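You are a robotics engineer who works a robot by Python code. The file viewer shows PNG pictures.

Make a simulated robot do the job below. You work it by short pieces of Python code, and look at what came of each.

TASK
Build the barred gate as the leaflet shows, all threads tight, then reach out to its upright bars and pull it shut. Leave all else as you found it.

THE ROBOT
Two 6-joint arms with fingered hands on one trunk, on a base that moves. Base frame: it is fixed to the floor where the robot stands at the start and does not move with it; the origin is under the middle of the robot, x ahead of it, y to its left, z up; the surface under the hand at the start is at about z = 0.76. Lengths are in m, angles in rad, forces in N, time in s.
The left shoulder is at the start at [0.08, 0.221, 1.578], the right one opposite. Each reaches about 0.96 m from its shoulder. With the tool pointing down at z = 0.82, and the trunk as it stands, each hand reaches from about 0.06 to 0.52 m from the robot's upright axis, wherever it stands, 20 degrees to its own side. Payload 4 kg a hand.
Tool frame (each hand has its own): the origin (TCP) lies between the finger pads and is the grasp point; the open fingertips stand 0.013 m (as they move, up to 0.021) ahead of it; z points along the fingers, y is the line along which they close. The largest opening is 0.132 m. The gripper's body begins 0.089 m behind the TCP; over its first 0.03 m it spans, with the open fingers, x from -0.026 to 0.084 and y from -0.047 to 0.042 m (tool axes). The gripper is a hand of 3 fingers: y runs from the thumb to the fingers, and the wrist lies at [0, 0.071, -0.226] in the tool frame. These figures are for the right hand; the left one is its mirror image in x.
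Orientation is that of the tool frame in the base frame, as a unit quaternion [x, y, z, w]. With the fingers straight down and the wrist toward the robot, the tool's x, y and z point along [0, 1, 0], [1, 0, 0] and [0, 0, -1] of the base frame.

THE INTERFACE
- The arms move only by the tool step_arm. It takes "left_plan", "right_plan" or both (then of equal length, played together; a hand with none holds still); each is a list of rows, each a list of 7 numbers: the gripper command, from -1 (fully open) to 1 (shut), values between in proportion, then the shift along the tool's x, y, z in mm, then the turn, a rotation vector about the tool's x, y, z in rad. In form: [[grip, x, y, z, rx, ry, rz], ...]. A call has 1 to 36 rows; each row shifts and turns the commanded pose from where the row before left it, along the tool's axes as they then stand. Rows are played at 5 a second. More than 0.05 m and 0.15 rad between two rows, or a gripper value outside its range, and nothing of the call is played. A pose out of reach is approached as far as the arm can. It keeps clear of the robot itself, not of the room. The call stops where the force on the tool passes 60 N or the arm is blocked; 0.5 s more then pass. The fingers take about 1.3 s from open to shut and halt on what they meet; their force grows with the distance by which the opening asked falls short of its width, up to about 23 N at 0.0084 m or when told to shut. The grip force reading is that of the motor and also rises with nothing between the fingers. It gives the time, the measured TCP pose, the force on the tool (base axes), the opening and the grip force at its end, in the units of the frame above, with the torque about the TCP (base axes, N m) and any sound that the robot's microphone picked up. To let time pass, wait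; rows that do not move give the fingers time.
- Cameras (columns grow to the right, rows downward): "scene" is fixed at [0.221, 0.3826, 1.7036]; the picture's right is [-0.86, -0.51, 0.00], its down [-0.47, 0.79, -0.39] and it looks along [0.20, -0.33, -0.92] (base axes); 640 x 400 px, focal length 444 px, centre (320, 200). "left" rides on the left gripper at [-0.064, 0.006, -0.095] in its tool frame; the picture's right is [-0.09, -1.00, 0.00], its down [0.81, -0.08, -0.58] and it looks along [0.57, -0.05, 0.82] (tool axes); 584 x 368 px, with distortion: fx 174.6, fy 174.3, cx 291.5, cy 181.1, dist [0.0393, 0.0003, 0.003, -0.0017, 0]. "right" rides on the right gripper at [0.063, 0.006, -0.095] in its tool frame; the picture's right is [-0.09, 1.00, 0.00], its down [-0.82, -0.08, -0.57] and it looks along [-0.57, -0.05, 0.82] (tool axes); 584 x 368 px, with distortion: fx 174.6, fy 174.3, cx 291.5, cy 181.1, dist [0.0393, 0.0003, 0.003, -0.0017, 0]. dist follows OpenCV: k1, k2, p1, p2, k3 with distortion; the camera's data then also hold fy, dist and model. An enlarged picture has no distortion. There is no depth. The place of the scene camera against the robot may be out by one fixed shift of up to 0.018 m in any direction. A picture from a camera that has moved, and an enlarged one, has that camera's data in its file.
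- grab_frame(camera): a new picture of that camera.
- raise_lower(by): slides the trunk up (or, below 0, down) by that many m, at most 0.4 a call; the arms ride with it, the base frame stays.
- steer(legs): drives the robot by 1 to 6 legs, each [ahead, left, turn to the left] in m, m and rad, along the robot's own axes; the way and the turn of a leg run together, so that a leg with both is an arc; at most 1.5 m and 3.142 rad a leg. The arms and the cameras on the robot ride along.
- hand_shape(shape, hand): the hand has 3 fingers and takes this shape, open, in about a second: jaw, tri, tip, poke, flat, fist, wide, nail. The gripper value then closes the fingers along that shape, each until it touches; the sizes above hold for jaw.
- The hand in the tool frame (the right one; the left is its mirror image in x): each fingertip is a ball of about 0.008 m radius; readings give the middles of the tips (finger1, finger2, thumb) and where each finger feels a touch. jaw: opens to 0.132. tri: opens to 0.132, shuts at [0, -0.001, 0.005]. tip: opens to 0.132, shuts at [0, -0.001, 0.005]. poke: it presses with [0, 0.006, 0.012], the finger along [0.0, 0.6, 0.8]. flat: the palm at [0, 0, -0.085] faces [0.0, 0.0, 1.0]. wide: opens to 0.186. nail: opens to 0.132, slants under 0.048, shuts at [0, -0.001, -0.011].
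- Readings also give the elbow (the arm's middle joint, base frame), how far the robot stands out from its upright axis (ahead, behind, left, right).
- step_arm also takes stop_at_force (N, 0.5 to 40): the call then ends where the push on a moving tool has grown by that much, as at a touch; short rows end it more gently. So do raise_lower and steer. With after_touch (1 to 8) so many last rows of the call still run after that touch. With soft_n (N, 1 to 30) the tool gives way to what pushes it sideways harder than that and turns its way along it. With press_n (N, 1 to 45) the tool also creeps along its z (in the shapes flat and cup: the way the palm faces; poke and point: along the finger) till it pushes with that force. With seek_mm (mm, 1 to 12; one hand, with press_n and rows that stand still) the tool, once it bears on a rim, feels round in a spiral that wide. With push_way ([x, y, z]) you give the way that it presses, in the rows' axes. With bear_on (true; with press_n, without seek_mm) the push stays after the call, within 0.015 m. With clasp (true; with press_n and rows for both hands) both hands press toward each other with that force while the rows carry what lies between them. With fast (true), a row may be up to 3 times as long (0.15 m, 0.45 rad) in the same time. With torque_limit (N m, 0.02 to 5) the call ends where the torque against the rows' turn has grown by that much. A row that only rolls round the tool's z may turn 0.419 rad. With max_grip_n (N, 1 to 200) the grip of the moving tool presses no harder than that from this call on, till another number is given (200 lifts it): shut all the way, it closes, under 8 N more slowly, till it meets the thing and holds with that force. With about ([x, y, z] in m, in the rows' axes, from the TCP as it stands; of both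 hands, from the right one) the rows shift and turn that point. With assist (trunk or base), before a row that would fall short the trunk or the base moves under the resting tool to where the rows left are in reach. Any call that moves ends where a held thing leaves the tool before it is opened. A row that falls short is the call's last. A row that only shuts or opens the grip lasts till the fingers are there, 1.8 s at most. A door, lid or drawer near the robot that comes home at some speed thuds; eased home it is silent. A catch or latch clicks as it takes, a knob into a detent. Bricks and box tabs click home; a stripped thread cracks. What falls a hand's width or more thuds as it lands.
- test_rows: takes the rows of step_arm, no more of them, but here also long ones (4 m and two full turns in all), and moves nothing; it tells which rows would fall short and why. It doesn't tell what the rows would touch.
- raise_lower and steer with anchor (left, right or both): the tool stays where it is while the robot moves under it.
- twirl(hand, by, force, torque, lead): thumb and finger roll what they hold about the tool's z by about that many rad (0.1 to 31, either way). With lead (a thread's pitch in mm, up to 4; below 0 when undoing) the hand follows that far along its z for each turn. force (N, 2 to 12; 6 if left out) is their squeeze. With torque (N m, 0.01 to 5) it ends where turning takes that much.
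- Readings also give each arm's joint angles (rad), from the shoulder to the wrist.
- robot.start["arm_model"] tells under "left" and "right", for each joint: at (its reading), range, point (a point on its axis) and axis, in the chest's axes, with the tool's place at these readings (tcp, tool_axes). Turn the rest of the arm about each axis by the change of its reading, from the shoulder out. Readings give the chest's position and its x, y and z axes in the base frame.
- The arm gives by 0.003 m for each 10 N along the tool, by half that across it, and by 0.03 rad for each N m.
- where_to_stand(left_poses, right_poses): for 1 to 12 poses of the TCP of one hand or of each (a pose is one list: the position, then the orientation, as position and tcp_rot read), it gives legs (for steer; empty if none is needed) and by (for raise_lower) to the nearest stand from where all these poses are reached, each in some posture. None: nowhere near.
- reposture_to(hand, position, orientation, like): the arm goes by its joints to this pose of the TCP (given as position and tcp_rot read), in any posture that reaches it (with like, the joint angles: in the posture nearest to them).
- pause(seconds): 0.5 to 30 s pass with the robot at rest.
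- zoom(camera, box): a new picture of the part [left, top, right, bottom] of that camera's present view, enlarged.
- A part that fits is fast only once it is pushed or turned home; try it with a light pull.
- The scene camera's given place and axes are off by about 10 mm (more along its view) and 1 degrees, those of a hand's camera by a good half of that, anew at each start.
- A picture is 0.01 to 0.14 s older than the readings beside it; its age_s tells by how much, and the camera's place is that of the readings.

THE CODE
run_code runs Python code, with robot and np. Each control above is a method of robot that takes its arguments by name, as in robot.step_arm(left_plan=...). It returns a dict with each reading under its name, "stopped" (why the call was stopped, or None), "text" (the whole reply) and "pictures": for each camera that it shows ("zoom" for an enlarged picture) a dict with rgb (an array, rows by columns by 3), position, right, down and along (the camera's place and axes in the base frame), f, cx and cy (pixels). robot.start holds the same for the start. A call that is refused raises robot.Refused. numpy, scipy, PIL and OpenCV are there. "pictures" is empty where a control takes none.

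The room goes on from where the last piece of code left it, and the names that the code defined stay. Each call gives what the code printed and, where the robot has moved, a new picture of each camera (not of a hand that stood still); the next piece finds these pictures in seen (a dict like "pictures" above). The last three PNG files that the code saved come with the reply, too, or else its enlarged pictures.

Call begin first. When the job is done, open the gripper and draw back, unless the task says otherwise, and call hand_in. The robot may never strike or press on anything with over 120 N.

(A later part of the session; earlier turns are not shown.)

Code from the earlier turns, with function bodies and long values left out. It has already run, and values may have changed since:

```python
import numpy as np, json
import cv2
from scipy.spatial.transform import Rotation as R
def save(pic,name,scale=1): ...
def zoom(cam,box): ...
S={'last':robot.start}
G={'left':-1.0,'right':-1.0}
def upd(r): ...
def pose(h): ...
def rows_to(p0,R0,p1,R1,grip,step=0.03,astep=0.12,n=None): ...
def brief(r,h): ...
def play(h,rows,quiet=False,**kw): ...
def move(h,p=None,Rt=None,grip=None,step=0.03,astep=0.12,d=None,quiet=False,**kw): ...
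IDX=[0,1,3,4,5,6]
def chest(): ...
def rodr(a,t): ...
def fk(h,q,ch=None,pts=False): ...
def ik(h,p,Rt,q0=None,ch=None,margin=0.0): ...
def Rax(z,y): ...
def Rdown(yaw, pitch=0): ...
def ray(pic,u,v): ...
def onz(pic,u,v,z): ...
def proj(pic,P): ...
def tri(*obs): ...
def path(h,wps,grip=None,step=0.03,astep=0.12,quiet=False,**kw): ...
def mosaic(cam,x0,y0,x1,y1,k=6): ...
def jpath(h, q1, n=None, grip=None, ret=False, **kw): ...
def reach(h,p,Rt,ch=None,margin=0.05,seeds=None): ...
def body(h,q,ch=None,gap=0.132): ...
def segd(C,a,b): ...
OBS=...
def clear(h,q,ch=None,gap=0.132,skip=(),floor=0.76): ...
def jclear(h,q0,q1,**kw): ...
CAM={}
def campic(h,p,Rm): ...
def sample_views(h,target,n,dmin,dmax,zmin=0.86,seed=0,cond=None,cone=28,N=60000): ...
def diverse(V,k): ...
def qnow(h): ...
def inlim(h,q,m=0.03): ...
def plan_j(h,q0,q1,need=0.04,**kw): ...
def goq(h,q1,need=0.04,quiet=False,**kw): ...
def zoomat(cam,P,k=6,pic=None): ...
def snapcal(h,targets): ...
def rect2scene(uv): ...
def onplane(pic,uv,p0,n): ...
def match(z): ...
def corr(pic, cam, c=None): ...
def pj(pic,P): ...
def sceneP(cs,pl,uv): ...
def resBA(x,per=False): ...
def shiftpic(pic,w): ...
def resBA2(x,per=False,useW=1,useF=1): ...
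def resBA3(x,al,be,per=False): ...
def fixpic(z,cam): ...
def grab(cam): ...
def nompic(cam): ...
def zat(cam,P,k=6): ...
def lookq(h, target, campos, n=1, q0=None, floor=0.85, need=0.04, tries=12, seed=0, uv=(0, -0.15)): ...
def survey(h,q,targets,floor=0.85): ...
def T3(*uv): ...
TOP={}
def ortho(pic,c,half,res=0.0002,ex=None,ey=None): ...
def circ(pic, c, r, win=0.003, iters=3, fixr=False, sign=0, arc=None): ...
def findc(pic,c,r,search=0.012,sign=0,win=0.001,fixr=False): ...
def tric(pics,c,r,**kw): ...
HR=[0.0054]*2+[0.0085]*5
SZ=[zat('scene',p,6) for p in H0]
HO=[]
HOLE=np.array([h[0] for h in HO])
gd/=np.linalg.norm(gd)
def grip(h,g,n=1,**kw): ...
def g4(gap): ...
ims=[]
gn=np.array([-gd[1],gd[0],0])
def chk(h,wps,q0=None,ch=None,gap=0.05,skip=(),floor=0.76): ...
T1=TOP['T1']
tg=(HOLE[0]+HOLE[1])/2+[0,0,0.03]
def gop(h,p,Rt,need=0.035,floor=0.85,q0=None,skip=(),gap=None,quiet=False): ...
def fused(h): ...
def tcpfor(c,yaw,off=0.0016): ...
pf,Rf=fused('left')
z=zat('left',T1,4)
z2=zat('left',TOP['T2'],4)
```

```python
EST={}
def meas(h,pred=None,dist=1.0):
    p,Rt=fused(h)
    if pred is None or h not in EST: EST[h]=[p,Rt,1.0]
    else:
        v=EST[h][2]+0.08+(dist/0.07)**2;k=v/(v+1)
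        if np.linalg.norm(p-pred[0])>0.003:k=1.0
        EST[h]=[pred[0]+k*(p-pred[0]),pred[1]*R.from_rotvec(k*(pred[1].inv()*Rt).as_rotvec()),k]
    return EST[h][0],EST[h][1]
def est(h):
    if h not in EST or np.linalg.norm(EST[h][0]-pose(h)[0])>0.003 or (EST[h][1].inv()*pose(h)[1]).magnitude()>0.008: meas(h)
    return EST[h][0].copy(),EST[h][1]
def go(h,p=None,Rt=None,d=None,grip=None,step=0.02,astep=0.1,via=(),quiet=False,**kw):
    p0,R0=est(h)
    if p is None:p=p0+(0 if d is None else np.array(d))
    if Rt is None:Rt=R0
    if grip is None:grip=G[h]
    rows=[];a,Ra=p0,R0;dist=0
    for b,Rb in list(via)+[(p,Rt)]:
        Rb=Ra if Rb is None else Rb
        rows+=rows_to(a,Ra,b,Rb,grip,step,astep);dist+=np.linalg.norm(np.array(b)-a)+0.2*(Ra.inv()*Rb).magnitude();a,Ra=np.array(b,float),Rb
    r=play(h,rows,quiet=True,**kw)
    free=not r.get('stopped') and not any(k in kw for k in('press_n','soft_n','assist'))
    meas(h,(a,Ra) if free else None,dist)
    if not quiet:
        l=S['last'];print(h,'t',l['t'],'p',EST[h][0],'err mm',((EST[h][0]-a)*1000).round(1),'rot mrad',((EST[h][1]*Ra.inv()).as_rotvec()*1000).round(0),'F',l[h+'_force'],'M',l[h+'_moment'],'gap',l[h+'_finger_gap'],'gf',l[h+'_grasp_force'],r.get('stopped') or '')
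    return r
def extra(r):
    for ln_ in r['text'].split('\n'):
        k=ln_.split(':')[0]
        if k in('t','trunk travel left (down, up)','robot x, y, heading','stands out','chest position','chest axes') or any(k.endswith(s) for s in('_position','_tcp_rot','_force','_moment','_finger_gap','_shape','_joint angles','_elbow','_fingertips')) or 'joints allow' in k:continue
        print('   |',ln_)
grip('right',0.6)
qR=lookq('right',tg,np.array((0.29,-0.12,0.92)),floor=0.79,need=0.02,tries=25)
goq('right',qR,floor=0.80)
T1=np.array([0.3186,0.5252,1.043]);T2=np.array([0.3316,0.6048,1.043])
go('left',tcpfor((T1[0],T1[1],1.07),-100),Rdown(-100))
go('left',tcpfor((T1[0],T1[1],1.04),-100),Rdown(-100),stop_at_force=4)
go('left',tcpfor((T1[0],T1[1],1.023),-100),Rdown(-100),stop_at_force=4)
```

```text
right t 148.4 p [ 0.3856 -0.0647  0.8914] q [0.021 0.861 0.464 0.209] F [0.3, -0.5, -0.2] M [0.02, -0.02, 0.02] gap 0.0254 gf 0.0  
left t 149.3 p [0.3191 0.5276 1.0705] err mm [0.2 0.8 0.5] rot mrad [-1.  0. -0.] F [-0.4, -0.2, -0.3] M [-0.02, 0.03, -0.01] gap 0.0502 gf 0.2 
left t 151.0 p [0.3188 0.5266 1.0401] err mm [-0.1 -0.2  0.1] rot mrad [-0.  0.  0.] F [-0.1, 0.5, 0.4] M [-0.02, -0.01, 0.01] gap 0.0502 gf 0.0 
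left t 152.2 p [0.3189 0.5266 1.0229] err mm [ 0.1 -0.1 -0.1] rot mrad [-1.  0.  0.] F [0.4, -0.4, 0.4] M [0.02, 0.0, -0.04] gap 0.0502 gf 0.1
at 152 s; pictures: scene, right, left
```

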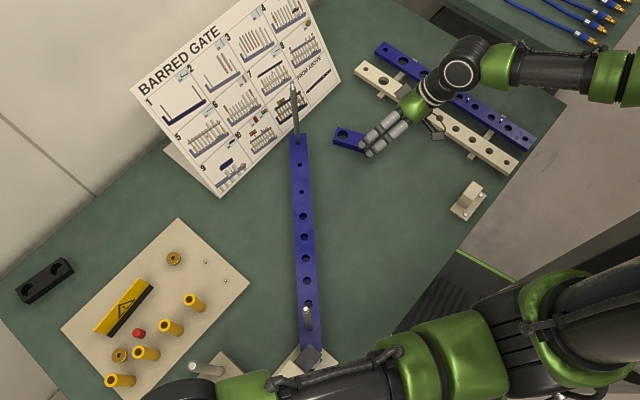

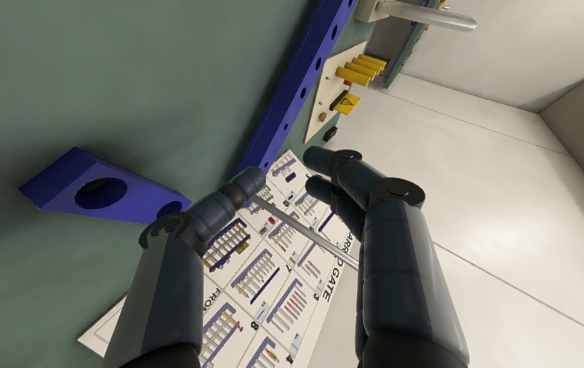

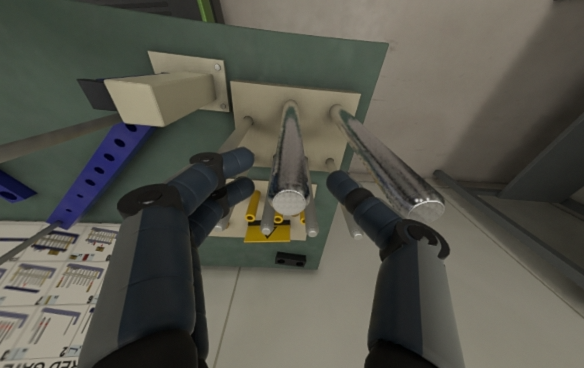

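```python
grip('right',-1)
r=grip('left',1,3,max_grip_n=200);print(r['text'])
r=go('left',d=[0,0,0.004],step=0.002,stop_at_force=20);extra(r)
r=go('left',d=[0,0,0.008],step=0.004,stop_at_force=15);extra(r)
r=upd(robot.pause(seconds=1));brief(r,'left')
```

```text
t: 156.3
left_position: [0.3194, 0.5264, 1.0222]
left_tcp_rot: [0.996, -0.087, -0.001, 0.002]
left_force: [-0.5, -1.4, -0.2]
left_mean force: [0.0, 0.0, 0.04]
left_moment: [-0.03, 0.03, 0.01]
left_finger_gap: 0.0183
left_grasp_force: 23.3
left_shape: tip
left_fingertips: [[-0.0123, 0.0167, 0.0051], [0.0115, 0.0174, 0.004], [0.0004, -0.0153, 0.0032]]
left_touch: [[-0.0085, 0.012, 0.0041], [0.0087, 0.012, 0.005], [-0.0001, -0.0088, 0.0032]]
left_joint angles: [0.808, -0.138, 0.0, 1.958, -0.387, -1.237, -2.534]
left_elbow: [0.071, 0.2124, 1.1995]
right_position: [0.3857, -0.0647, 0.8917]
right_tcp_rot: [0.021, 0.861, 0.464, 0.209]
right_force: [-0.1, 0.2, -0.8]
right_mean force: [-0.04, -0.08, 0.02]
right_moment: [0.0, 0.01, 0.01]
right_finger_gap: 0.131
right_grasp_force: 0.0
right_shape: jaw
right_fingertips: [[0.0116, 0.0743, 0.0054], [-0.0122, 0.0744, 0.005], [0.0006, -0.0752, 0.0033]]
right_joint angles: [-0.084, -0.365, 0.0, 1.573, 0.291, -0.792, -1.457]
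right_elbow: [-0.0169, -0.2307, 1.216]
left joints allow a turn about the tool's z of: [0.349, -1.222]
trunk travel left (down, up): [-0.83, 0.01]
robot x, y, heading: [0.0016, 0.0002, 0.002]
stands out: [0.411, 0.29, 0.588, 0.297]
chest position: [0.0019, 0.0013, 1.5772]
chest axes: [[1.0, 0.0, -0.001], [0.0, 1.0, -0.0006], [0.001, 0.0006, 1.0]]
left t 157.3 p [0.3189 0.5266 1.0269] err mm [-0.1 -0.1  0. ] rot mrad [-1.  0. -0.] F [-0.7, -0.9, -2.6] M [-0.06, 0.02, -0.01] gap 0.0183 gf 23.5 
   | left_touch: [[-0.0076, 0.0126, 0.0044], [0.0086, 0.012, 0.0051], [-0.0003, -0.0091, 0.003]]
left t 158.2 p [0.3189 0.5269 1.0349] err mm [ 0.1  0.3 -0. ] rot mrad [-1.  0.  0.] F [0.1, 0.1, -1.6] M [-0.06, 0.01, 0.01] gap 0.0183 gf 22.9 
   | left_touch: [[-0.0078, 0.0122, 0.0034], [0.0084, 0.0117, 0.005], [-0.0002, -0.0091, 0.0031]]
left t 159.2 p [0.3195 0.528  1.0342] q [ 0.996 -0.087 -0.001  0.002] F [-0.2, 0.1, -3.3] M [-0.02, 0.01, -0.04] gap 0.0173 gf 23.9
at 159 s; pictures: scene, right, left
```

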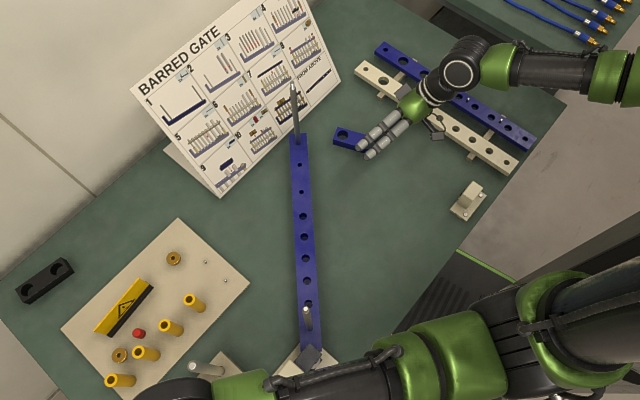

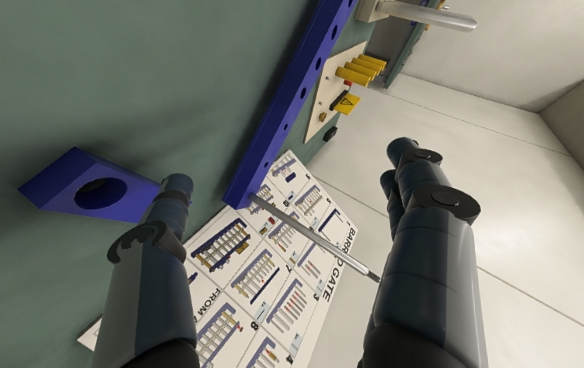

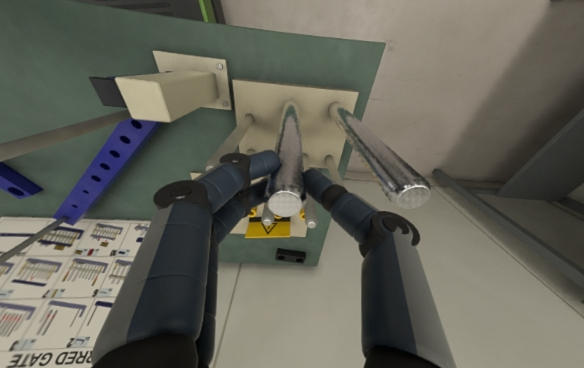

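```python
p,Rt=est('left')
r=go('left',[p[0],p[1],1.085],step=0.01,stop_at_force=6)
del OBS['T1']
if not r['stopped']:
    via=[(tcpfor((0.362,0.505,1.085),-105,0.003),Rdown(-105)),(tcpfor((0.3715,0.445,1.085),-112,0.003),Rdown(-112))]
    r=go('left',tcpfor((0.378,0.38,1.085),-122,0.003),Rdown(-122),via=via,step=0.008,stop_at_force=4)
```

```text
left t 161.8 p [0.3194 0.527  1.0857] err mm [0.5 0.1 0.7] rot mrad [ 1.  0. -0.] F [-0.6, 0.8, -3.9] M [0.02, 0.02, 0.02] gap 0.0173 gf 23.1 
left t 169.4 p [0.3797 0.3827 1.0869] err mm [0.1 0.2 1.9] rot mrad [-4. -4.  3.] F [-0.3, -0.2, -2.0] M [0.01, -0.01, 0.0] gap 0.0172 gf 22.8
at 169 s; pictures: scene, left
```

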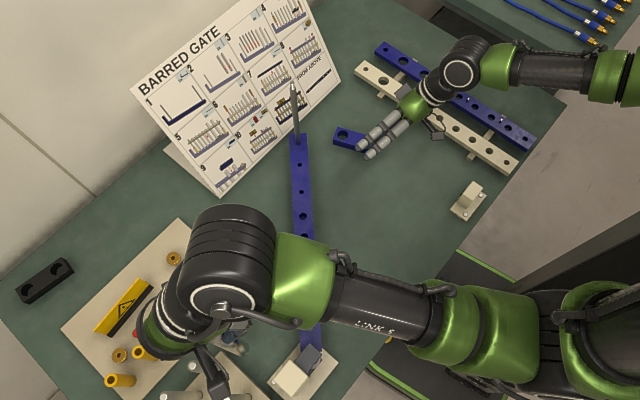

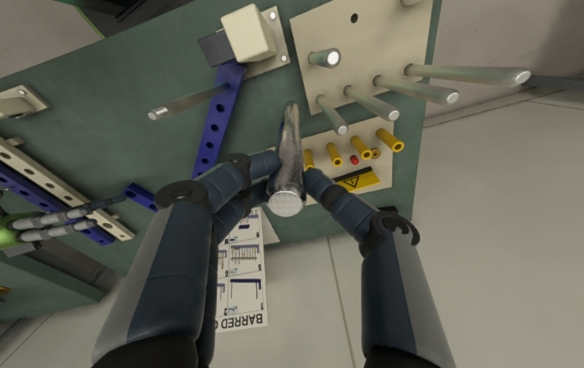

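```python
r=go('left',tcpfor((*HOLE[0][:2],1.085),-170,0.003),Rdown(-170),via=[(np.array([0.47,0.17,1.085]),Rdown(-150))],step=0.015)
r=go('left',tcpfor((*HOLE[0][:2],1.075),-170,0.003),Rdown(-170),step=0.005,stop_at_force=3)
upd(robot.pause(seconds=0.6))
def side(pic,c,hw=0.025,z0=-0.01,z1=0.07,res=0.0002):
    # picture on the upright plane through c that faces the camera
    c=np.array(c,float);v=c-pic['position'];v[2]=0;v/=np.linalg.norm(v);ex=np.array([v[1],-v[0],0])
    a=np.arange(-round(hw/res),round(hw/res)+1)*res;b=np.arange(round(z1/res),round(z0/res)-1,-1)*res
    P=c+a[None,:,None]*ex+b[:,None,None]*np.array([0,0,1.])
    uv=pj(pic,P.reshape(-1,3)).reshape(len(b),len(a),2).astype(np.float32)
    return cv2.remap(np.asarray(pic['rgb']),uv[...,0],uv[...,1],cv2.INTER_CUBIC),ex
def mark(im,hw=0.025,z1=0.07,res=0.0002,xs=(0,),k=2):
    im=cv2.resize(im,None,fx=k,fy=k,interpolation=cv2.INTER_CUBIC)
    for x_ in xs:
        u=int(round((hw+x_)/res*k+k/2-0.5))
        for y in range(0,im.shape[0],16): im[y:y+4,u]=(255,0,0)
    for zz in np.arange(-0.1,0.3,0.01):
        v=int(round((z1-zz)/res*k+k/2-0.5))
        if 0<=v<im.shape[0]: im[v,:(40 if abs(zz)<1e-6 else 15)]=(255,255,0)
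    return im
c=HOLE[0]
zr=zat('right',c+[0,0,0.03],4);zs=zat('scene',c+[0,0,0.03],6);zl=zat('left',c+[0,0,0.03],6)
save(np.hstack([mark(side(z,c)[0],xs=(-0.012,0,0.012)) for z in(zr,zs,zl)]),'a.png')
```

```text
left t 176.3 p [0.5115 0.0065 1.0814] err mm [ 1.4  0.1 -3.6] rot mrad [ 5.  2. -0.] F [0.2, 0.0, -2.0] M [0.0, 0.0, 0.01] gap 0.0172 gf 23.2 
left t 177.3 p [0.5105 0.0065 1.0749] err mm [ 0.5  0.2 -0.1] rot mrad [-1. -1.  0.] F [-1.2, -0.1, -1.7] M [-0.05, 0.0, 0.02] gap 0.0172 gf 23.0
at 178 s; pictures: scene, left, a.png
```

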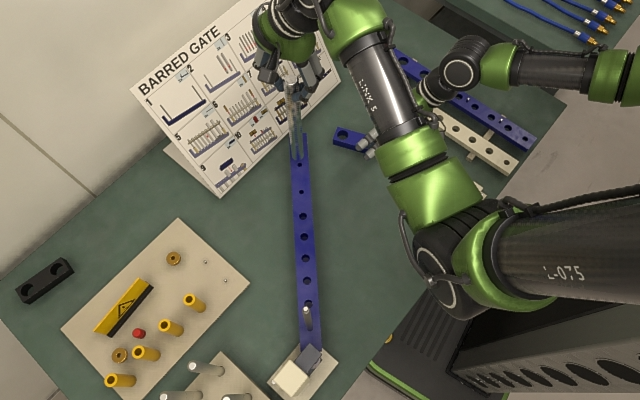

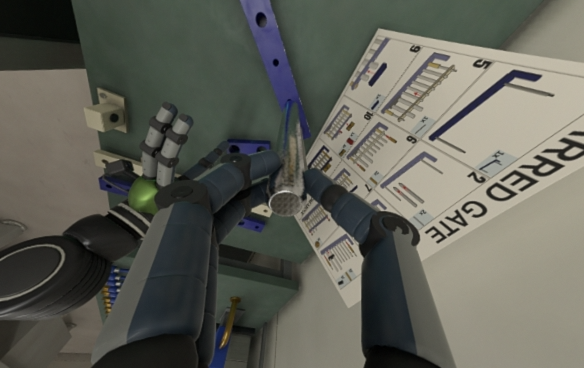

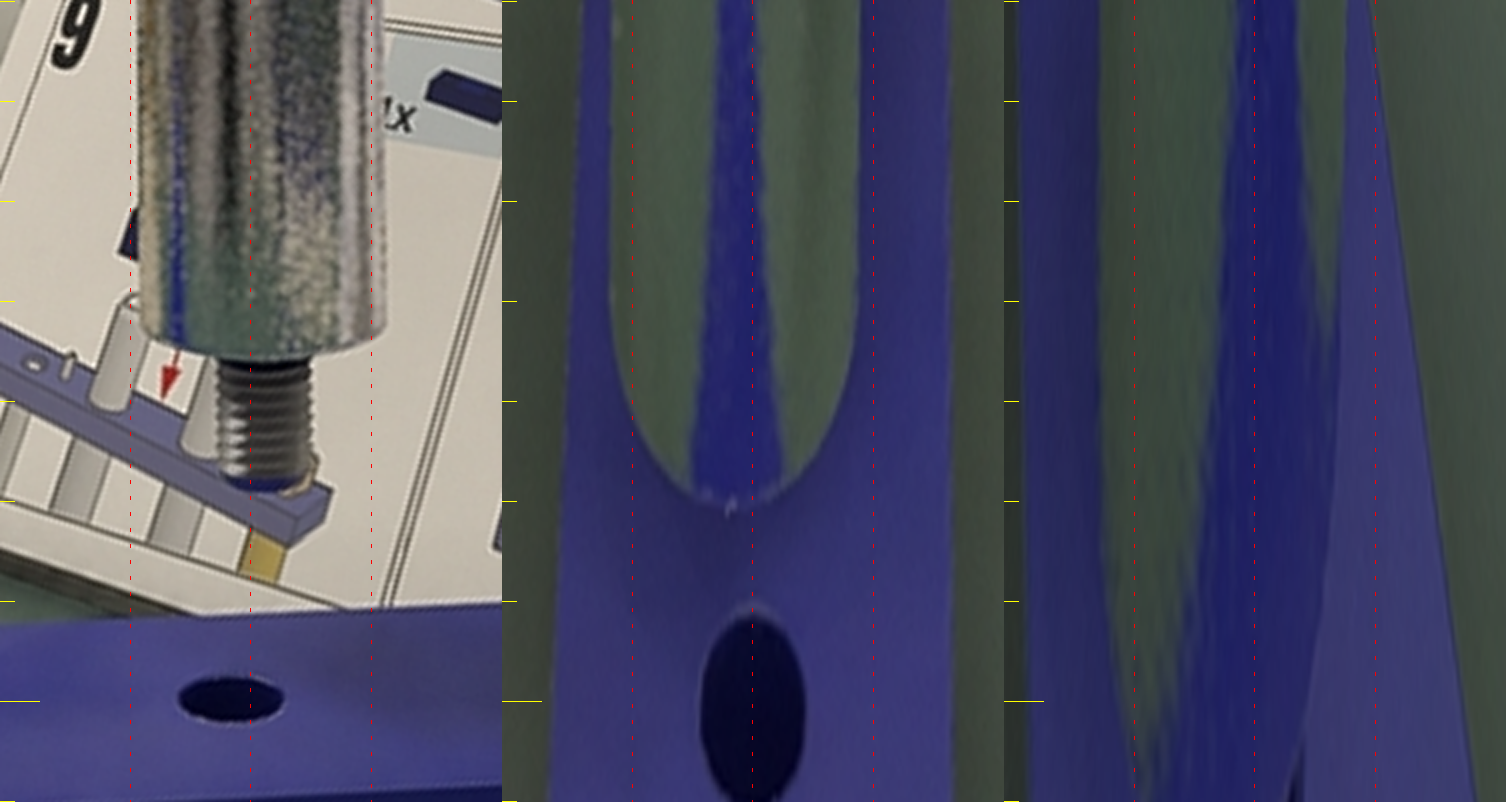

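```python
def cyl(pic,c,r,z0,z1,search=0.007,maxslope=0.04,dr=0.0004):
    # axis offset (along ex) at height c.z, slope, radius, score
    res=0.0001;hw=r+search+0.004
    im,ex=side(pic,c,hw,z0,z1,res);im=cv2.GaussianBlur(np.sqrt(im.astype(np.float32)+1),(0,0),1.5)[::3]
    g=np.sqrt(np.linalg.norm(cv2.Sobel(im,cv2.CV_32F,1,0),axis=2))
    zs=(round(z1/res)-np.arange(im.shape[0])*3)*res;zm=zs.mean();n=(im.shape[1]-1)//2;best=None
    for s in np.arange(-maxslope,maxslope+1e-9,0.002):
        M=np.float32([[1,-s*3,s*(zs[0]-zm)/res],[0,1,0]])
        pr=cv2.warpAffine(g,M,g.shape[::-1],flags=cv2.INTER_LINEAR|cv2.WARP_INVERSE_MAP).mean(0)
        o=np.arange(-int(search/res),int(search/res)+1)
        for k in range(int(round((r-dr)/res)),int(round((r+dr)/res))+1):
            sc=pr[n+o-k]*pr[n+o+k];j=sc.argmax()
            if best is None or sc[j]>best[0]:best=(sc[j],o[j]*res,s,k*res)
    return dict(mid=best[1],zm=zm,slope=best[2],r=best[3],score=best[0],ex=ex)
def rel(pics,c,rh,rb,zr,ztip,show=None,hole=True):
    # offset of a held cylinder's axis (at height ztip) from the hole, each picture against its own view of the hole
    A=[];b=[];sl=[];ims=[]
    for p,(z0,z1) in zip(pics,zr):
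        cc=np.array(c,float)
        if hole:
            h=findc(p,c,rh,search=0.005,sign=1,fixr=True)
            if h[3]>0.4:cc=h[0]
        m=cyl(p,cc,rb,z0,z1);o=m['mid']+m['slope']*(ztip-m['zm'])
        print('  ',p['cam'],'hole',((cc-c)*1000).round(1)[:2],round(h[3],2) if hole else '','off',round(o*1000,2),'slope',round(m['slope'],3),'r',round(m['r']*1000,1))
        A.append(m['ex'][:2]);b.append(o);sl.append(m['slope'])
        ims.append(mark(side(p,cc)[0],xs=(m['mid']-m['r'],0,m['mid']+m['r'])))
    save(np.hstack(ims),show or 'a.png',0.7)
    d=np.linalg.lstsq(np.array(A),np.array(b),rcond=None)[0];s=np.linalg.lstsq(np.array(A),np.array(sl),rcond=None)[0]
    print('  offset mm',(d*1000).round(2),'slope',s.round(3));return np.r_[d,0],np.r_[s,0]
def swing(h,dtip,L,dtop=(0,0,0),**kw):
    p,Rt=est(h);dd=np.array(dtip)-np.array(dtop)
    return go(h,p+np.array(dtop),R.from_rotvec([dd[1]/L,-dd[0]/L,0])*Rt,**kw)
d,s=rel([zr,zs],c,0.0052,0.0122,[(0.038,0.075),(0.04,0.085)],0.022)
swing('left',-d,0.243,dtop=(-0.0004,-0.0002,0))
go('left',d=[0,0,-0.012],step=0.004)
zr=zat('right',c+[0,0,0.03],4);zs=zat('scene',c+[0,0,0.03],6)
d,s=rel([zr,zs],c,0.0052,0.0122,[(0.026,0.075),(0.028,0.085)],0.01)
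```

```text
right hole [-0.7  1.8] 0.94 off 3.25 slope -0.01 r 12.4
   scene hole [-0.4  0.5] 1.0 off -2.21 slope 0.01 r 12.4
  offset mm [ 3.94 -1.47] slope [-0.015  0.003]
left t 178.5 p [0.5098 0.0064 1.0747] err mm [-0.3  0.  -0.2] rot mrad [-2. -1. -0.] F [0.3, 0.4, -2.0] M [0.03, -0.02, -0.01] gap 0.0172 gf 23.2 
left t 179.4 p [0.5095 0.0063 1.0629] err mm [-0.3 -0.1  0.2] rot mrad [-1. -0.  0.] F [0.1, -0.5, -1.9] M [-0.02, 0.01, -0.01] gap 0.0172 gf 22.8 
   right hole [-0.5  2.1] 0.92 off 1.0 slope 0.0 r 12.5
   scene hole [-0.3  0.3] 0.84 off 0.6 slope 0.0 r 12.5
  offset mm [ 0.1 -1.1] slope [-0. -0.]
at 179 s; pictures: scene, left, a.png
```

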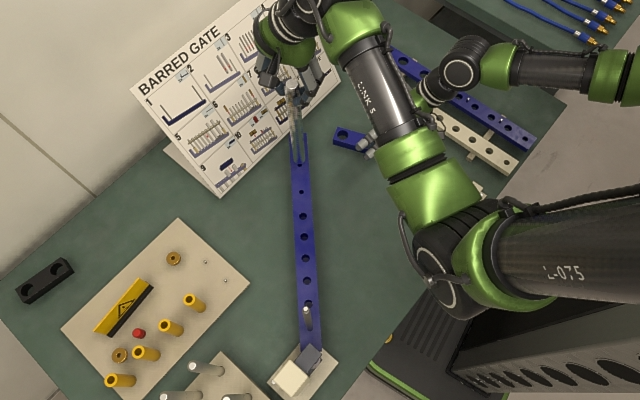

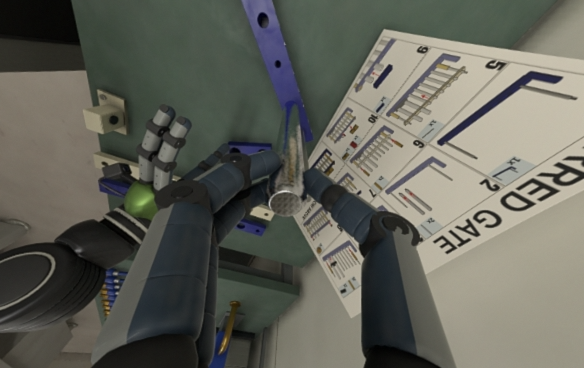

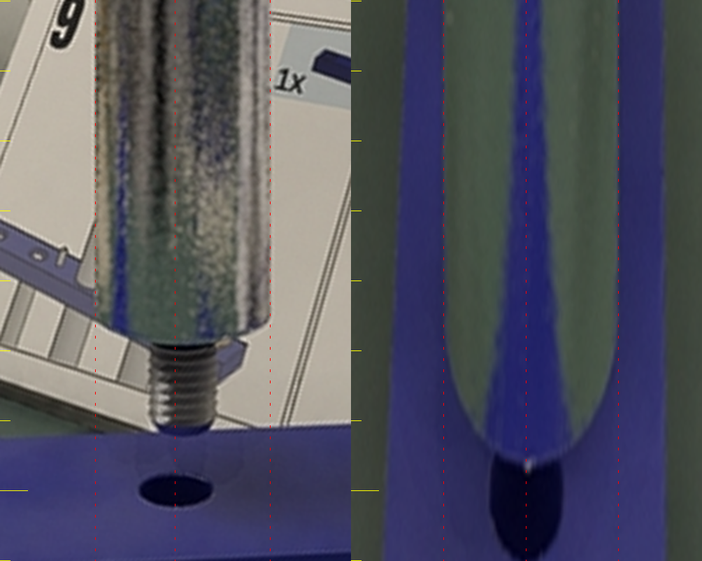

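```python
go('left',d=-d+[0,0,-0.006],step=0.003)
zr=zat('right',c+[0,0,0.03],4);zs=zat('scene',c+[0,0,0.03],6)
d,s=rel([zr,zs],c,0.0052,0.0125,[(0.02,0.075),(0.022,0.085)],0.004,hole=False)
r=go('left',d=[0,0,-0.012],step=0.001,stop_at_force=3);extra(r)
r=upd(robot.pause(seconds=1));brief(r,'left');extra(r)
zr=zat('right',c+[0,0,0.02],6);save(mark(side(zr,c)[0]),'b.png')
```

```text
left t 180.4 p [0.5093 0.0072 1.0569] err mm [-0.1 -0.2  0.1] rot mrad [-1. -0. -0.] F [0.7, -0.7, -1.7] M [-0.01, -0.03, 0.03] gap 0.0172 gf 23.2 
   right hole [0. 0.]  off -1.8 slope 0.0 r 12.5
   scene hole [0. 0.]  off -0.2 slope 0.0 r 12.5
  offset mm [-0.94  1.53] slope [-0. -0.]
left t 183.4 p [0.5092 0.0076 1.045 ] err mm [-0.   0.3  0.1] rot mrad [-1.  0. -0.] F [0.4, -0.7, -2.0] M [0.05, 0.01, -0.01] gap 0.0173 gf 23.4 
   | left_touch: [[-0.0085, 0.0117, 0.0045], [0.0096, 0.0122, 0.004], [0.0004, -0.01, 0.0039]]
left t 184.4 p [0.5086 0.009  1.0452] q [ 0.766 -0.643 -0.005  0.004] F [0.2, 0.0, -1.6] M [0.0, -0.03, 0.01] gap 0.0173 gf 22.8  
   | left_mean force: [0.2, -0.04, -2.19]
   | left_touch: [[-0.0079, 0.0108, 0.0037], [0.0092, 0.0129, 0.0038], [0.0001, -0.0101, 0.004]]
   | right_mean force: [-0.01, -0.26, 0.1]
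at 184 s; pictures: scene, left, a.png, b.png
```

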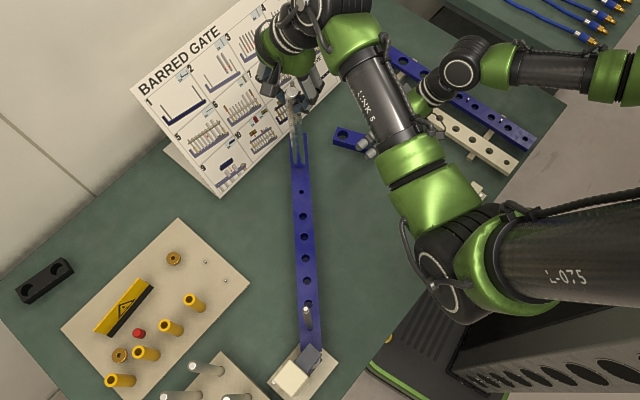

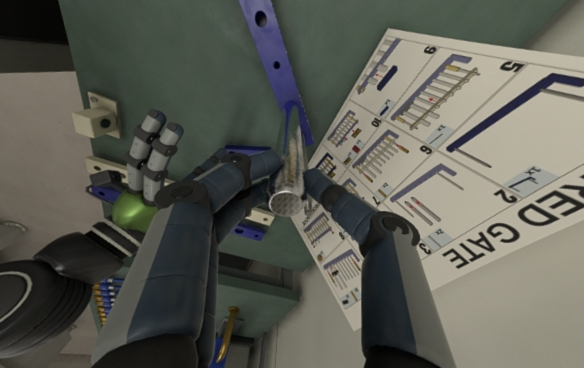

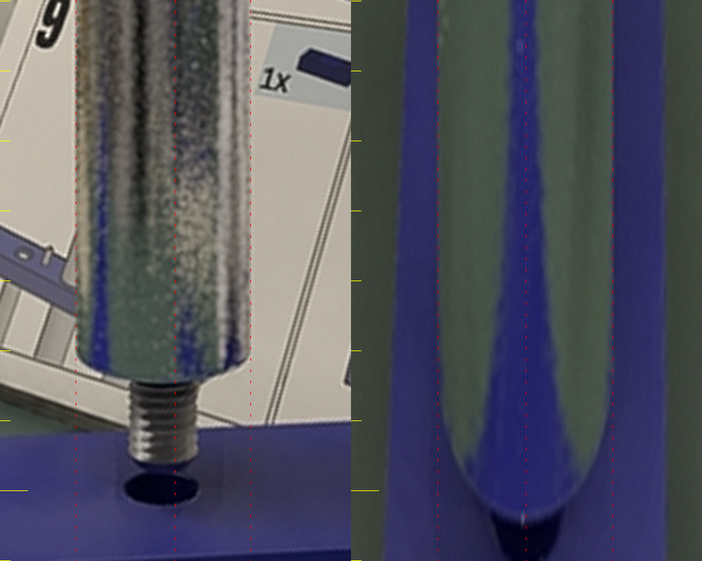

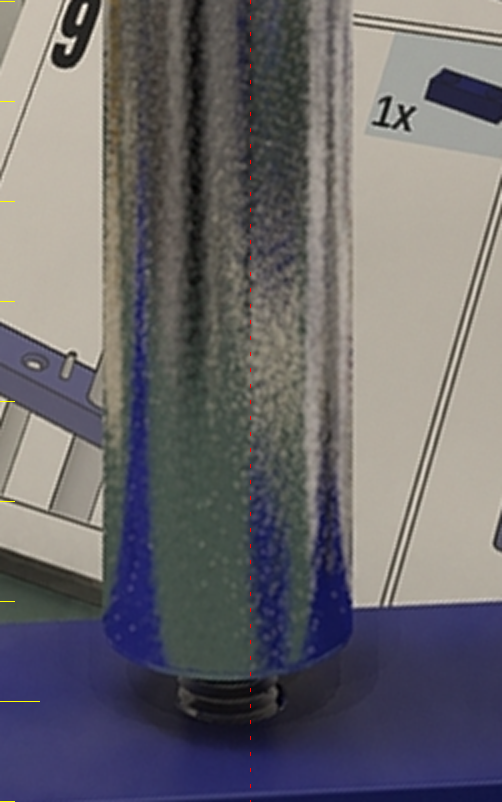

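```python
r=go('left',d=[0,0,-0.008],step=0.0005,stop_at_force=3);extra(r)
r=upd(robot.pause(seconds=1));brief(r,'left');extra(r)
zr=zat('right',c+[0,0,0.02],6);save(mark(side(zr,c,z1=0.03)[0],z1=0.03),'b.png',1.5)
```

```text
left t 186.2 p [0.5086 0.0068 1.0445] err mm [-0.6 -0.8  7.5] rot mrad [-1. -1. -0.] F [0.5, 0.8, -1.1] M [-0.03, -0.03, -0.01] gap 0.0175 gf 23.3 stopped in row 7 (left hand): the force on the tool changed by as much as was asked; the commanded pose now lies on the row's line, as far along as the tool got
   | left_touch: [[-0.0073, 0.0104, 0.0037], [0.0091, 0.0124, 0.0036], [0.0012, -0.01, 0.0038]]
   | stopped in row 7 (left hand): the force on the tool changed by as much as was asked; the commanded pose now lies on the row's line, as far along as the tool got
left t 187.2 p [0.5089 0.0075 1.0444] q [ 0.766 -0.643 -0.004  0.003] F [1.6, -0.5, -0.7] M [0.04, 0.01, -0.02] gap 0.0175 gf 23.1  
   | left_mean force: [0.7, 0.31, -0.73]
   | left_touch: [[-0.008, 0.0115, 0.0032], [0.0094, 0.0129, 0.0037], [0.0013, -0.0103, 0.004]]
   | right_mean force: [-0.01, 0.15, 0.21]
at 187 s; pictures: scene, b.png
```

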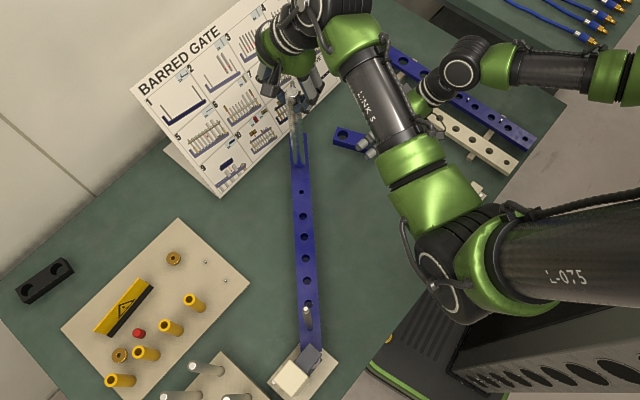

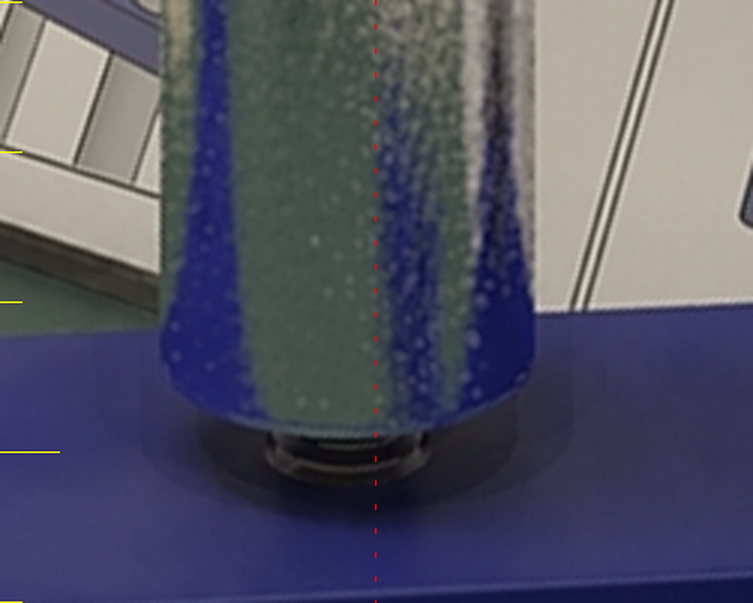

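```python
def shoulder(cam,c,name='b.png'):
    zr=zat(cam,c+[0,0,0.01],6);im=mark(side(zr,c,z1=0.03)[0],z1=0.03);save(im,name,1.2);return im
r=upd(robot.twirl(hand='left',by=6.3,force=8,torque=0.15,lead=1.5));print(r['text'])
shoulder('right',c)
```

```text
t: 238.4
left_position: [0.5055, 0.0063, 1.0425]
left_tcp_rot: [0.708, -0.706, -0.006, 0.008]
left_force: [-0.3, -0.1, -0.7]
left_mean force: [-0.17, -0.54, -0.26]
left_moment: [-0.02, 0.0, 0.02]
left_finger_gap: 0.0254
left_grasp_force: 0.0
left_shape: tip
left_fingertips: [[-0.012, 0.0216, 0.0053], [0.0119, 0.022, 0.0062], [-0.0001, -0.0223, 0.0051]]
left_joint angles: [-0.538, 0.106, 0.0, 1.751, -0.344, -1.267, -2.595]
left_elbow: [0.1463, 0.181, 1.2076]
right_position: [0.3849, -0.0652, 0.8904]
right_tcp_rot: [0.021, 0.861, 0.464, 0.209]
right_force: [-0.8, 0.1, 0.1]
right_mean force: [-0.01, 0.04, -0.2]
right_moment: [-0.01, -0.01, 0.02]
right_finger_gap: 0.131
right_grasp_force: 0.0
right_shape: jaw
right_fingertips: [[0.0116, 0.0743, 0.0054], [-0.0122, 0.0744, 0.005], [0.0006, -0.0752, 0.0033]]
right_joint angles: [-0.084, -0.367, 0.0, 1.574, 0.291, -0.792, -1.457]
right_elbow: [-0.0183, -0.2251, 1.2136]
trunk travel left (down, up): [-0.83, 0.01]
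robot x, y, heading: [0.0016, 0.0002, 0.002]
stands out: [0.57, 0.29, 0.318, 0.299]
chest position: [0.0018, -0.0017, 1.5772]
chest axes: [[1.0, 0.0, -0.0013], [0.0, 1.0, 0.0004], [0.0013, -0.0004, 1.0]]
fingers rolled: 6.283
strokes: 6
at 238 s; pictures: scene, left, b.png
```

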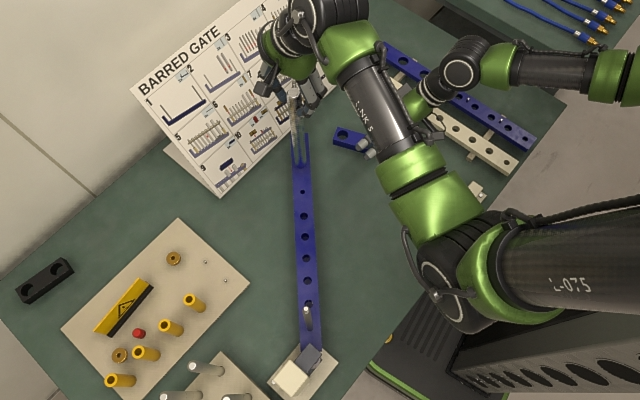

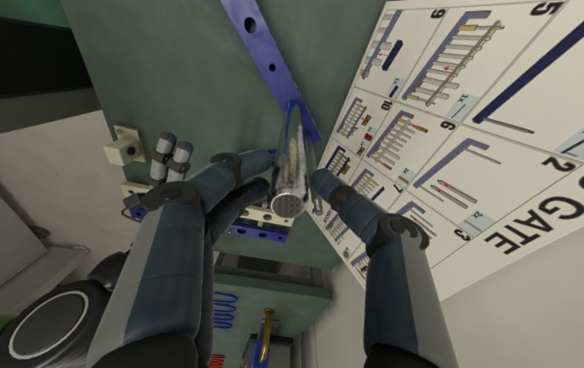

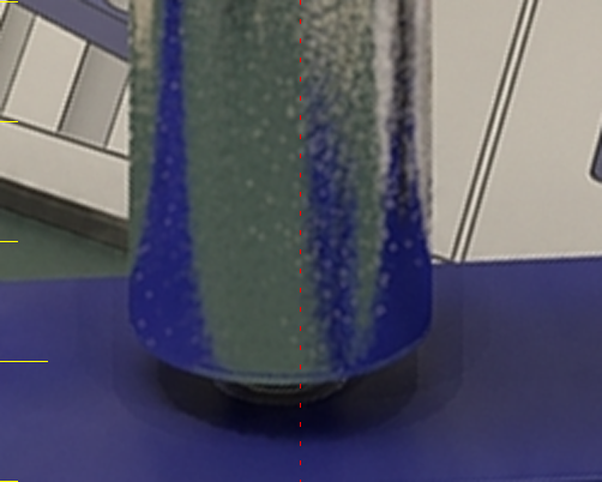

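```python
r=upd(robot.twirl(hand='left',by=20,force=8,torque=0.15,lead=1.5));brief(r,'left');extra(r)
shoulder('right',c)
```

```text
left t 305.4 p [0.5031 0.0035 1.0384] q [ 0.707 -0.707 -0.003  0.004] F [0.1, -0.2, 0.2] M [0.0, 0.0, 0.0] gap 0.0254 gf 0.0  
   | left_mean force: [-0.29, -0.5, -0.26]
   | right_mean force: [-0.13, 0.0, -0.13]
   | fingers rolled: 8.378
   | strokes: 8
at 305 s; pictures: scene, left, b.png
```

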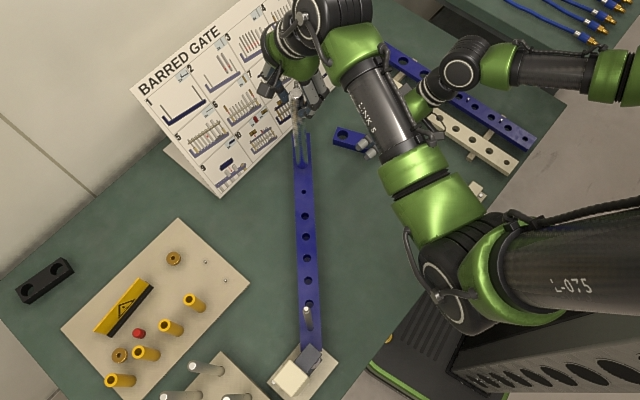

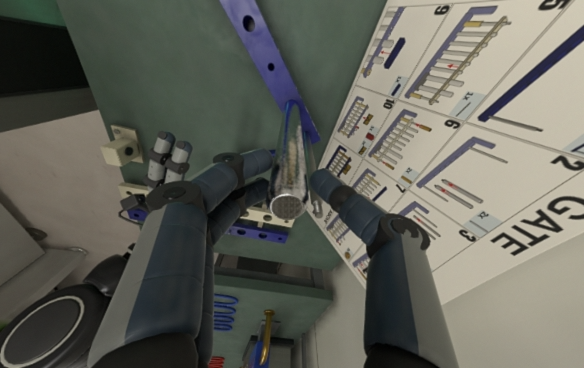

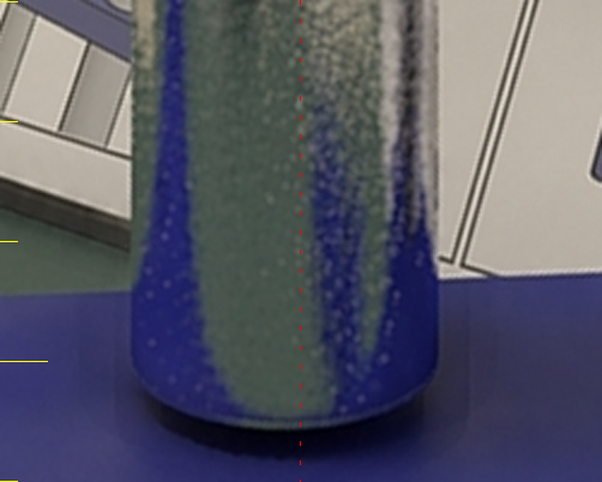

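```python
r=upd(robot.twirl(hand='left',by=20,force=8,torque=0.15,lead=1.5));brief(r,'left');extra(r)
shoulder('right',c)
```

```text
left t 372.4 p [0.498  0.002  1.0351] q [-0.706  0.708  0.008 -0.013] F [-0.4, -0.1, -0.4] M [0.0, -0.02, -0.01] gap 0.0248 gf 0.0  
   | left_mean force: [0.04, -0.96, -0.31]
   | right_mean force: [-0.01, 0.09, 0.08]
   | fingers rolled: 8.378
   | strokes: 8
at 372 s; pictures: scene, left, b.png
```

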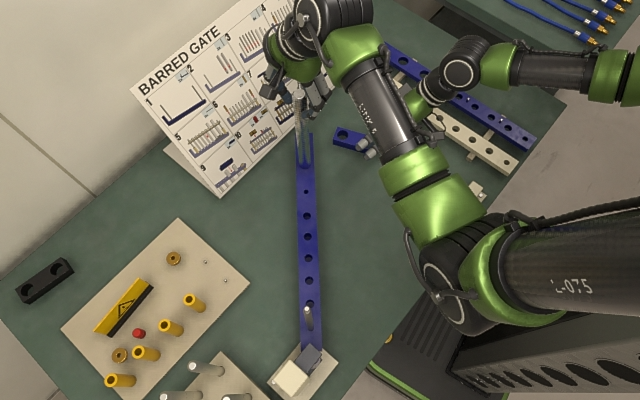

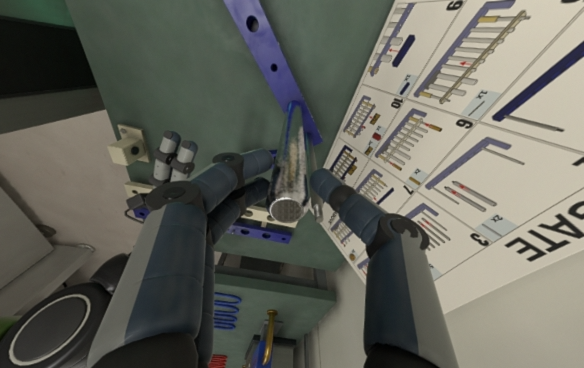

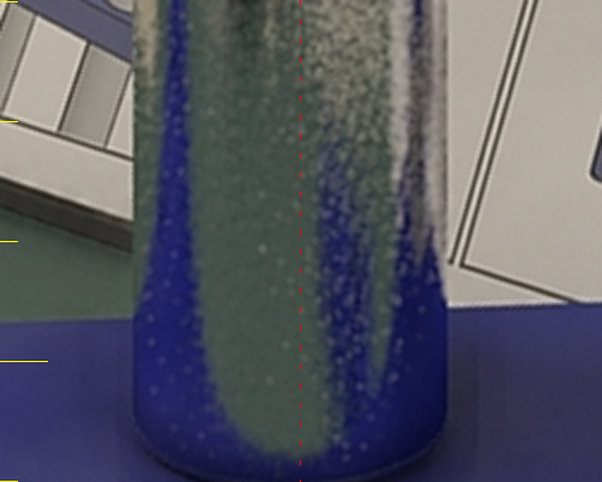

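```python
ZR=0.8098
SH=np.array([0.3000,0.2350,0.180,0.135,0.090,0.045,0.0])   # holes, from the last thin hole
HO6=np.mean([findc(SZ[i],HOLE[i],HR[i],sign=1)[0]-SH[i]*gd for i in range(2,6)],0);HO6[2]=ZR
HINGE=HO6-gd*0.11;GATE={'ang':np.arctan2(gd[1],gd[0]),'o':HO6.copy()}
def gp(s,z=ZR,n=0):
    a=GATE['ang'];u=np.array([np.cos(a),np.sin(a),0]);p=GATE['o']+u*s+n*np.array([-u[1],u[0],0]);p[2]=z;return p
def gdir():
    a=GATE['ang'];return np.array([np.cos(a),np.sin(a),0]),np.array([-np.sin(a),np.cos(a),0])
def gate(idx=(1,2,3,4,5),search=0.012):
    P=[];s=[]
    for i in idx:
        c=gp(SH[i]);z=zat('scene',c,6);h=findc(z,c,[0.0052,0.00825][i>1],search=search,sign=1,fixr=True)
        if h[3]>0.7:P.append(h[0]);s.append(SH[i])
    P=np.array(P);s=np.array(s);u=np.polyfit(s,P[:,:2],1)[0];u=np.r_[u/np.linalg.norm(u),0]
    GATE['ang']=np.arctan2(u[1],u[0]);GATE['o']=(P-np.outer(s,u)).mean(0)
    print('gate',np.degrees(GATE['ang']).round(2),GATE['o'],'n',len(s),'res',np.abs(P-np.outer(s,u)-GATE['o']).max().round(5))
    OBS['farrod']=(gp(0.355),gp(0.355,1.02),0.007);OBS['nearrod']=(gp(-0.045),gp(-0.045,1.02),0.007)
gate();print(HO6,np.degrees(np.arctan2(gd[1],gd[0])))
print('hinge dist',np.linalg.norm(GATE['o']-HO6)/(np.arctan2(gd[1],gd[0])-GATE['ang']))
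c=gp(0.3);print(c)
zr=zat('right',c+[0,0,0.01],6);save(mark(side(zr,c,z1=0.03,z0=-0.015,res=0.0001)[0],z1=0.03,res=0.0001),'b.png')
zt=zat('left',gp(0.3,1.06),4);save(ortho(zt,gp(0.3,1.061),0.02,0.0001),'a.png');print(findc(zt,gp(0.3,1.061),0.0088,search=0.006,win=0.002))
```

```text
gate -55.88 [0.3288 0.2481 0.8098] n 5 res 8e-05
[0.3312 0.2497 0.8098] -54.18007180074164
hinge dist 0.097921466877785
[ 0.4971 -0.0003  0.8098]
(array([ 0.4965, -0.0022,  1.061 ]), np.float64(0.009342672503575048), 0.00013376649601193997, 0.8666666666666667)
at 372 s; pictures: b.png, a.png
```

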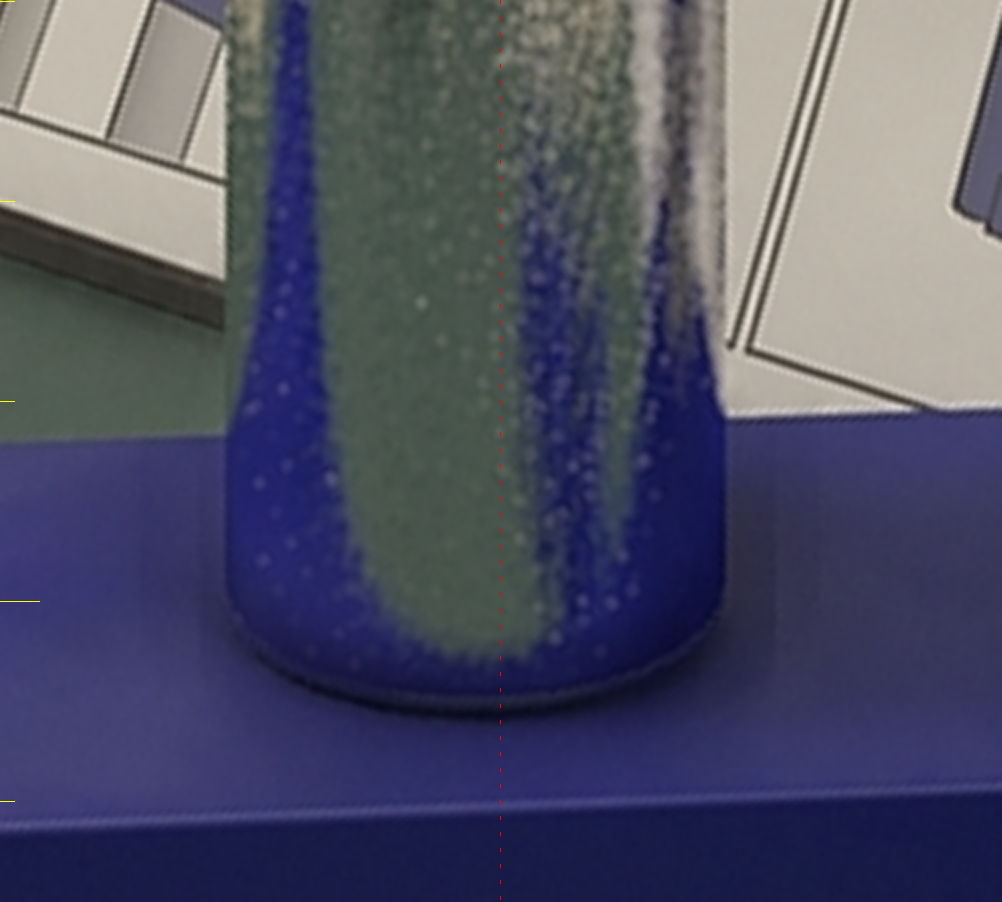

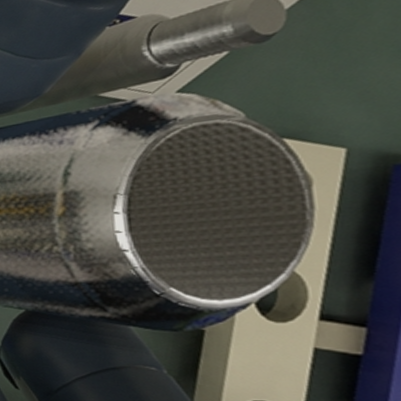

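```python
G['left']=g4(0.036);grip('left',g4(0.036))
c=gp(0.3)
go('left',tcpfor((c[0],c[1],1.040),-180,0.003),Rdown(-180))
go('left',tcpfor((c[0],c[1],1.040),-125,0.003),Rdown(-125),via=[(tcpfor((c[0],c[1],1.040),-150,0.003),Rdown(-150))])
go('left',tcpfor((c[0],c[1],1.040),-125,0.003),Rdown(-125))
r=grip('left',1,3);print(r['left_mean force'],r['left_moment'],r['left_finger_gap'],r.get('left_touch'))
def turnlog(h,total,da=0.1,lim=0.3,off=0.003,lead=1.5):
    a=0
    while a<total-1e-6:
        r=play(h,[[1,0,0,lead*da/6.283,0,0,da]],quiet=True,about=[0,off,0],torque_limit=lim);a+=da
        print(round(a,2),'F',r[h+'_force'],'M',r[h+'_moment'],'gap',r[h+'_finger_gap'],'q6',r[h+'_joint angles'][6],r.get('stopped') or '',[l for l in r['text'].split('\n') if 'sound' in l or 'hear' in l])
        if r.get('stopped') or abs(r[h+'_moment'][2])>lim:break
    return r
r=turnlog('left',1.2)
```

```text
left t 373.9 p [ 0.5002 -0.0002  1.0391] err mm [ 0.1  0.1 -0.9] rot mrad [-0.  0. -1.] F [0.7, 0.3, 1.2] M [-0.01, -0.01, 0.01] gap 0.0342 gf 0.0 
left t 376.6 p [0.4982 0.002  1.0408] err mm [-0.6 -0.2  0.8] rot mrad [-2. -4. -0.] F [-0.3, -0.3, -0.3] M [0.02, 0.0, 0.01] gap 0.0342 gf 0.0 
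left t 377.1 p [0.4989 0.0018 1.0399] err mm [ 0.1 -0.4 -0.1] rot mrad [2. 0. 0.] F [-0.3, 0.4, 0.2] M [-0.01, 0.02, -0.03] gap 0.0342 gf 0.0 
[-0.12, -0.3, 0.12] [-0.04, 0.04, 0.03] 0.0169 [[-0.0074, 0.0126, 0.005], [0.008, 0.0118, 0.0055], [-0.001, -0.0105, 0.0021]]
0.1 F [-0.6, -0.1, -0.3] M [-0.03, 0.01, 0.02] gap 0.0169 q6 -1.785  []
0.2 F [0.3, -0.5, -0.3] M [-0.02, 0.04, 0.05] gap 0.0169 q6 -1.868  []
0.3 F [0.8, 0.1, -1.4] M [-0.03, 0.06, 0.03] gap 0.0161 q6 -1.946  []
0.4 F [-1.7, -0.9, -0.9] M [-0.05, 0.01, 0.03] gap 0.016 q6 -2.028  []
0.5 F [0.1, 0.0, -1.5] M [-0.02, 0.02, 0.04] gap 0.016 q6 -2.119  []
0.6 F [-0.4, 1.2, -0.8] M [0.01, 0.05, 0.01] gap 0.0159 q6 -2.206  []
0.7 F [-2.1, 0.9, -1.6] M [0.04, 0.07, 0.03] gap 0.0159 q6 -2.304  []
0.8 F [-1.7, -1.6, -1.1] M [-0.01, 0.02, 0.03] gap 0.0158 q6 -2.402  []
0.9 F [-2.5, -0.4, -1.9] M [0.03, 0.06, 0.05] gap 0.0158 q6 -2.505  []
1.0 F [-1.8, 2.0, -2.1] M [0.03, 0.03, 0.04] gap 0.0158 q6 -2.613  []
1.1 F [-2.5, 2.4, -0.9] M [0.03, 0.03, 0.0] gap 0.0159 q6 -2.724  []
1.2 F [-2.0, 1.9, -0.7] M [-0.01, 0.01, 0.03] gap 0.0159 q6 -2.841  []
at 389 s; pictures: scene, left
```

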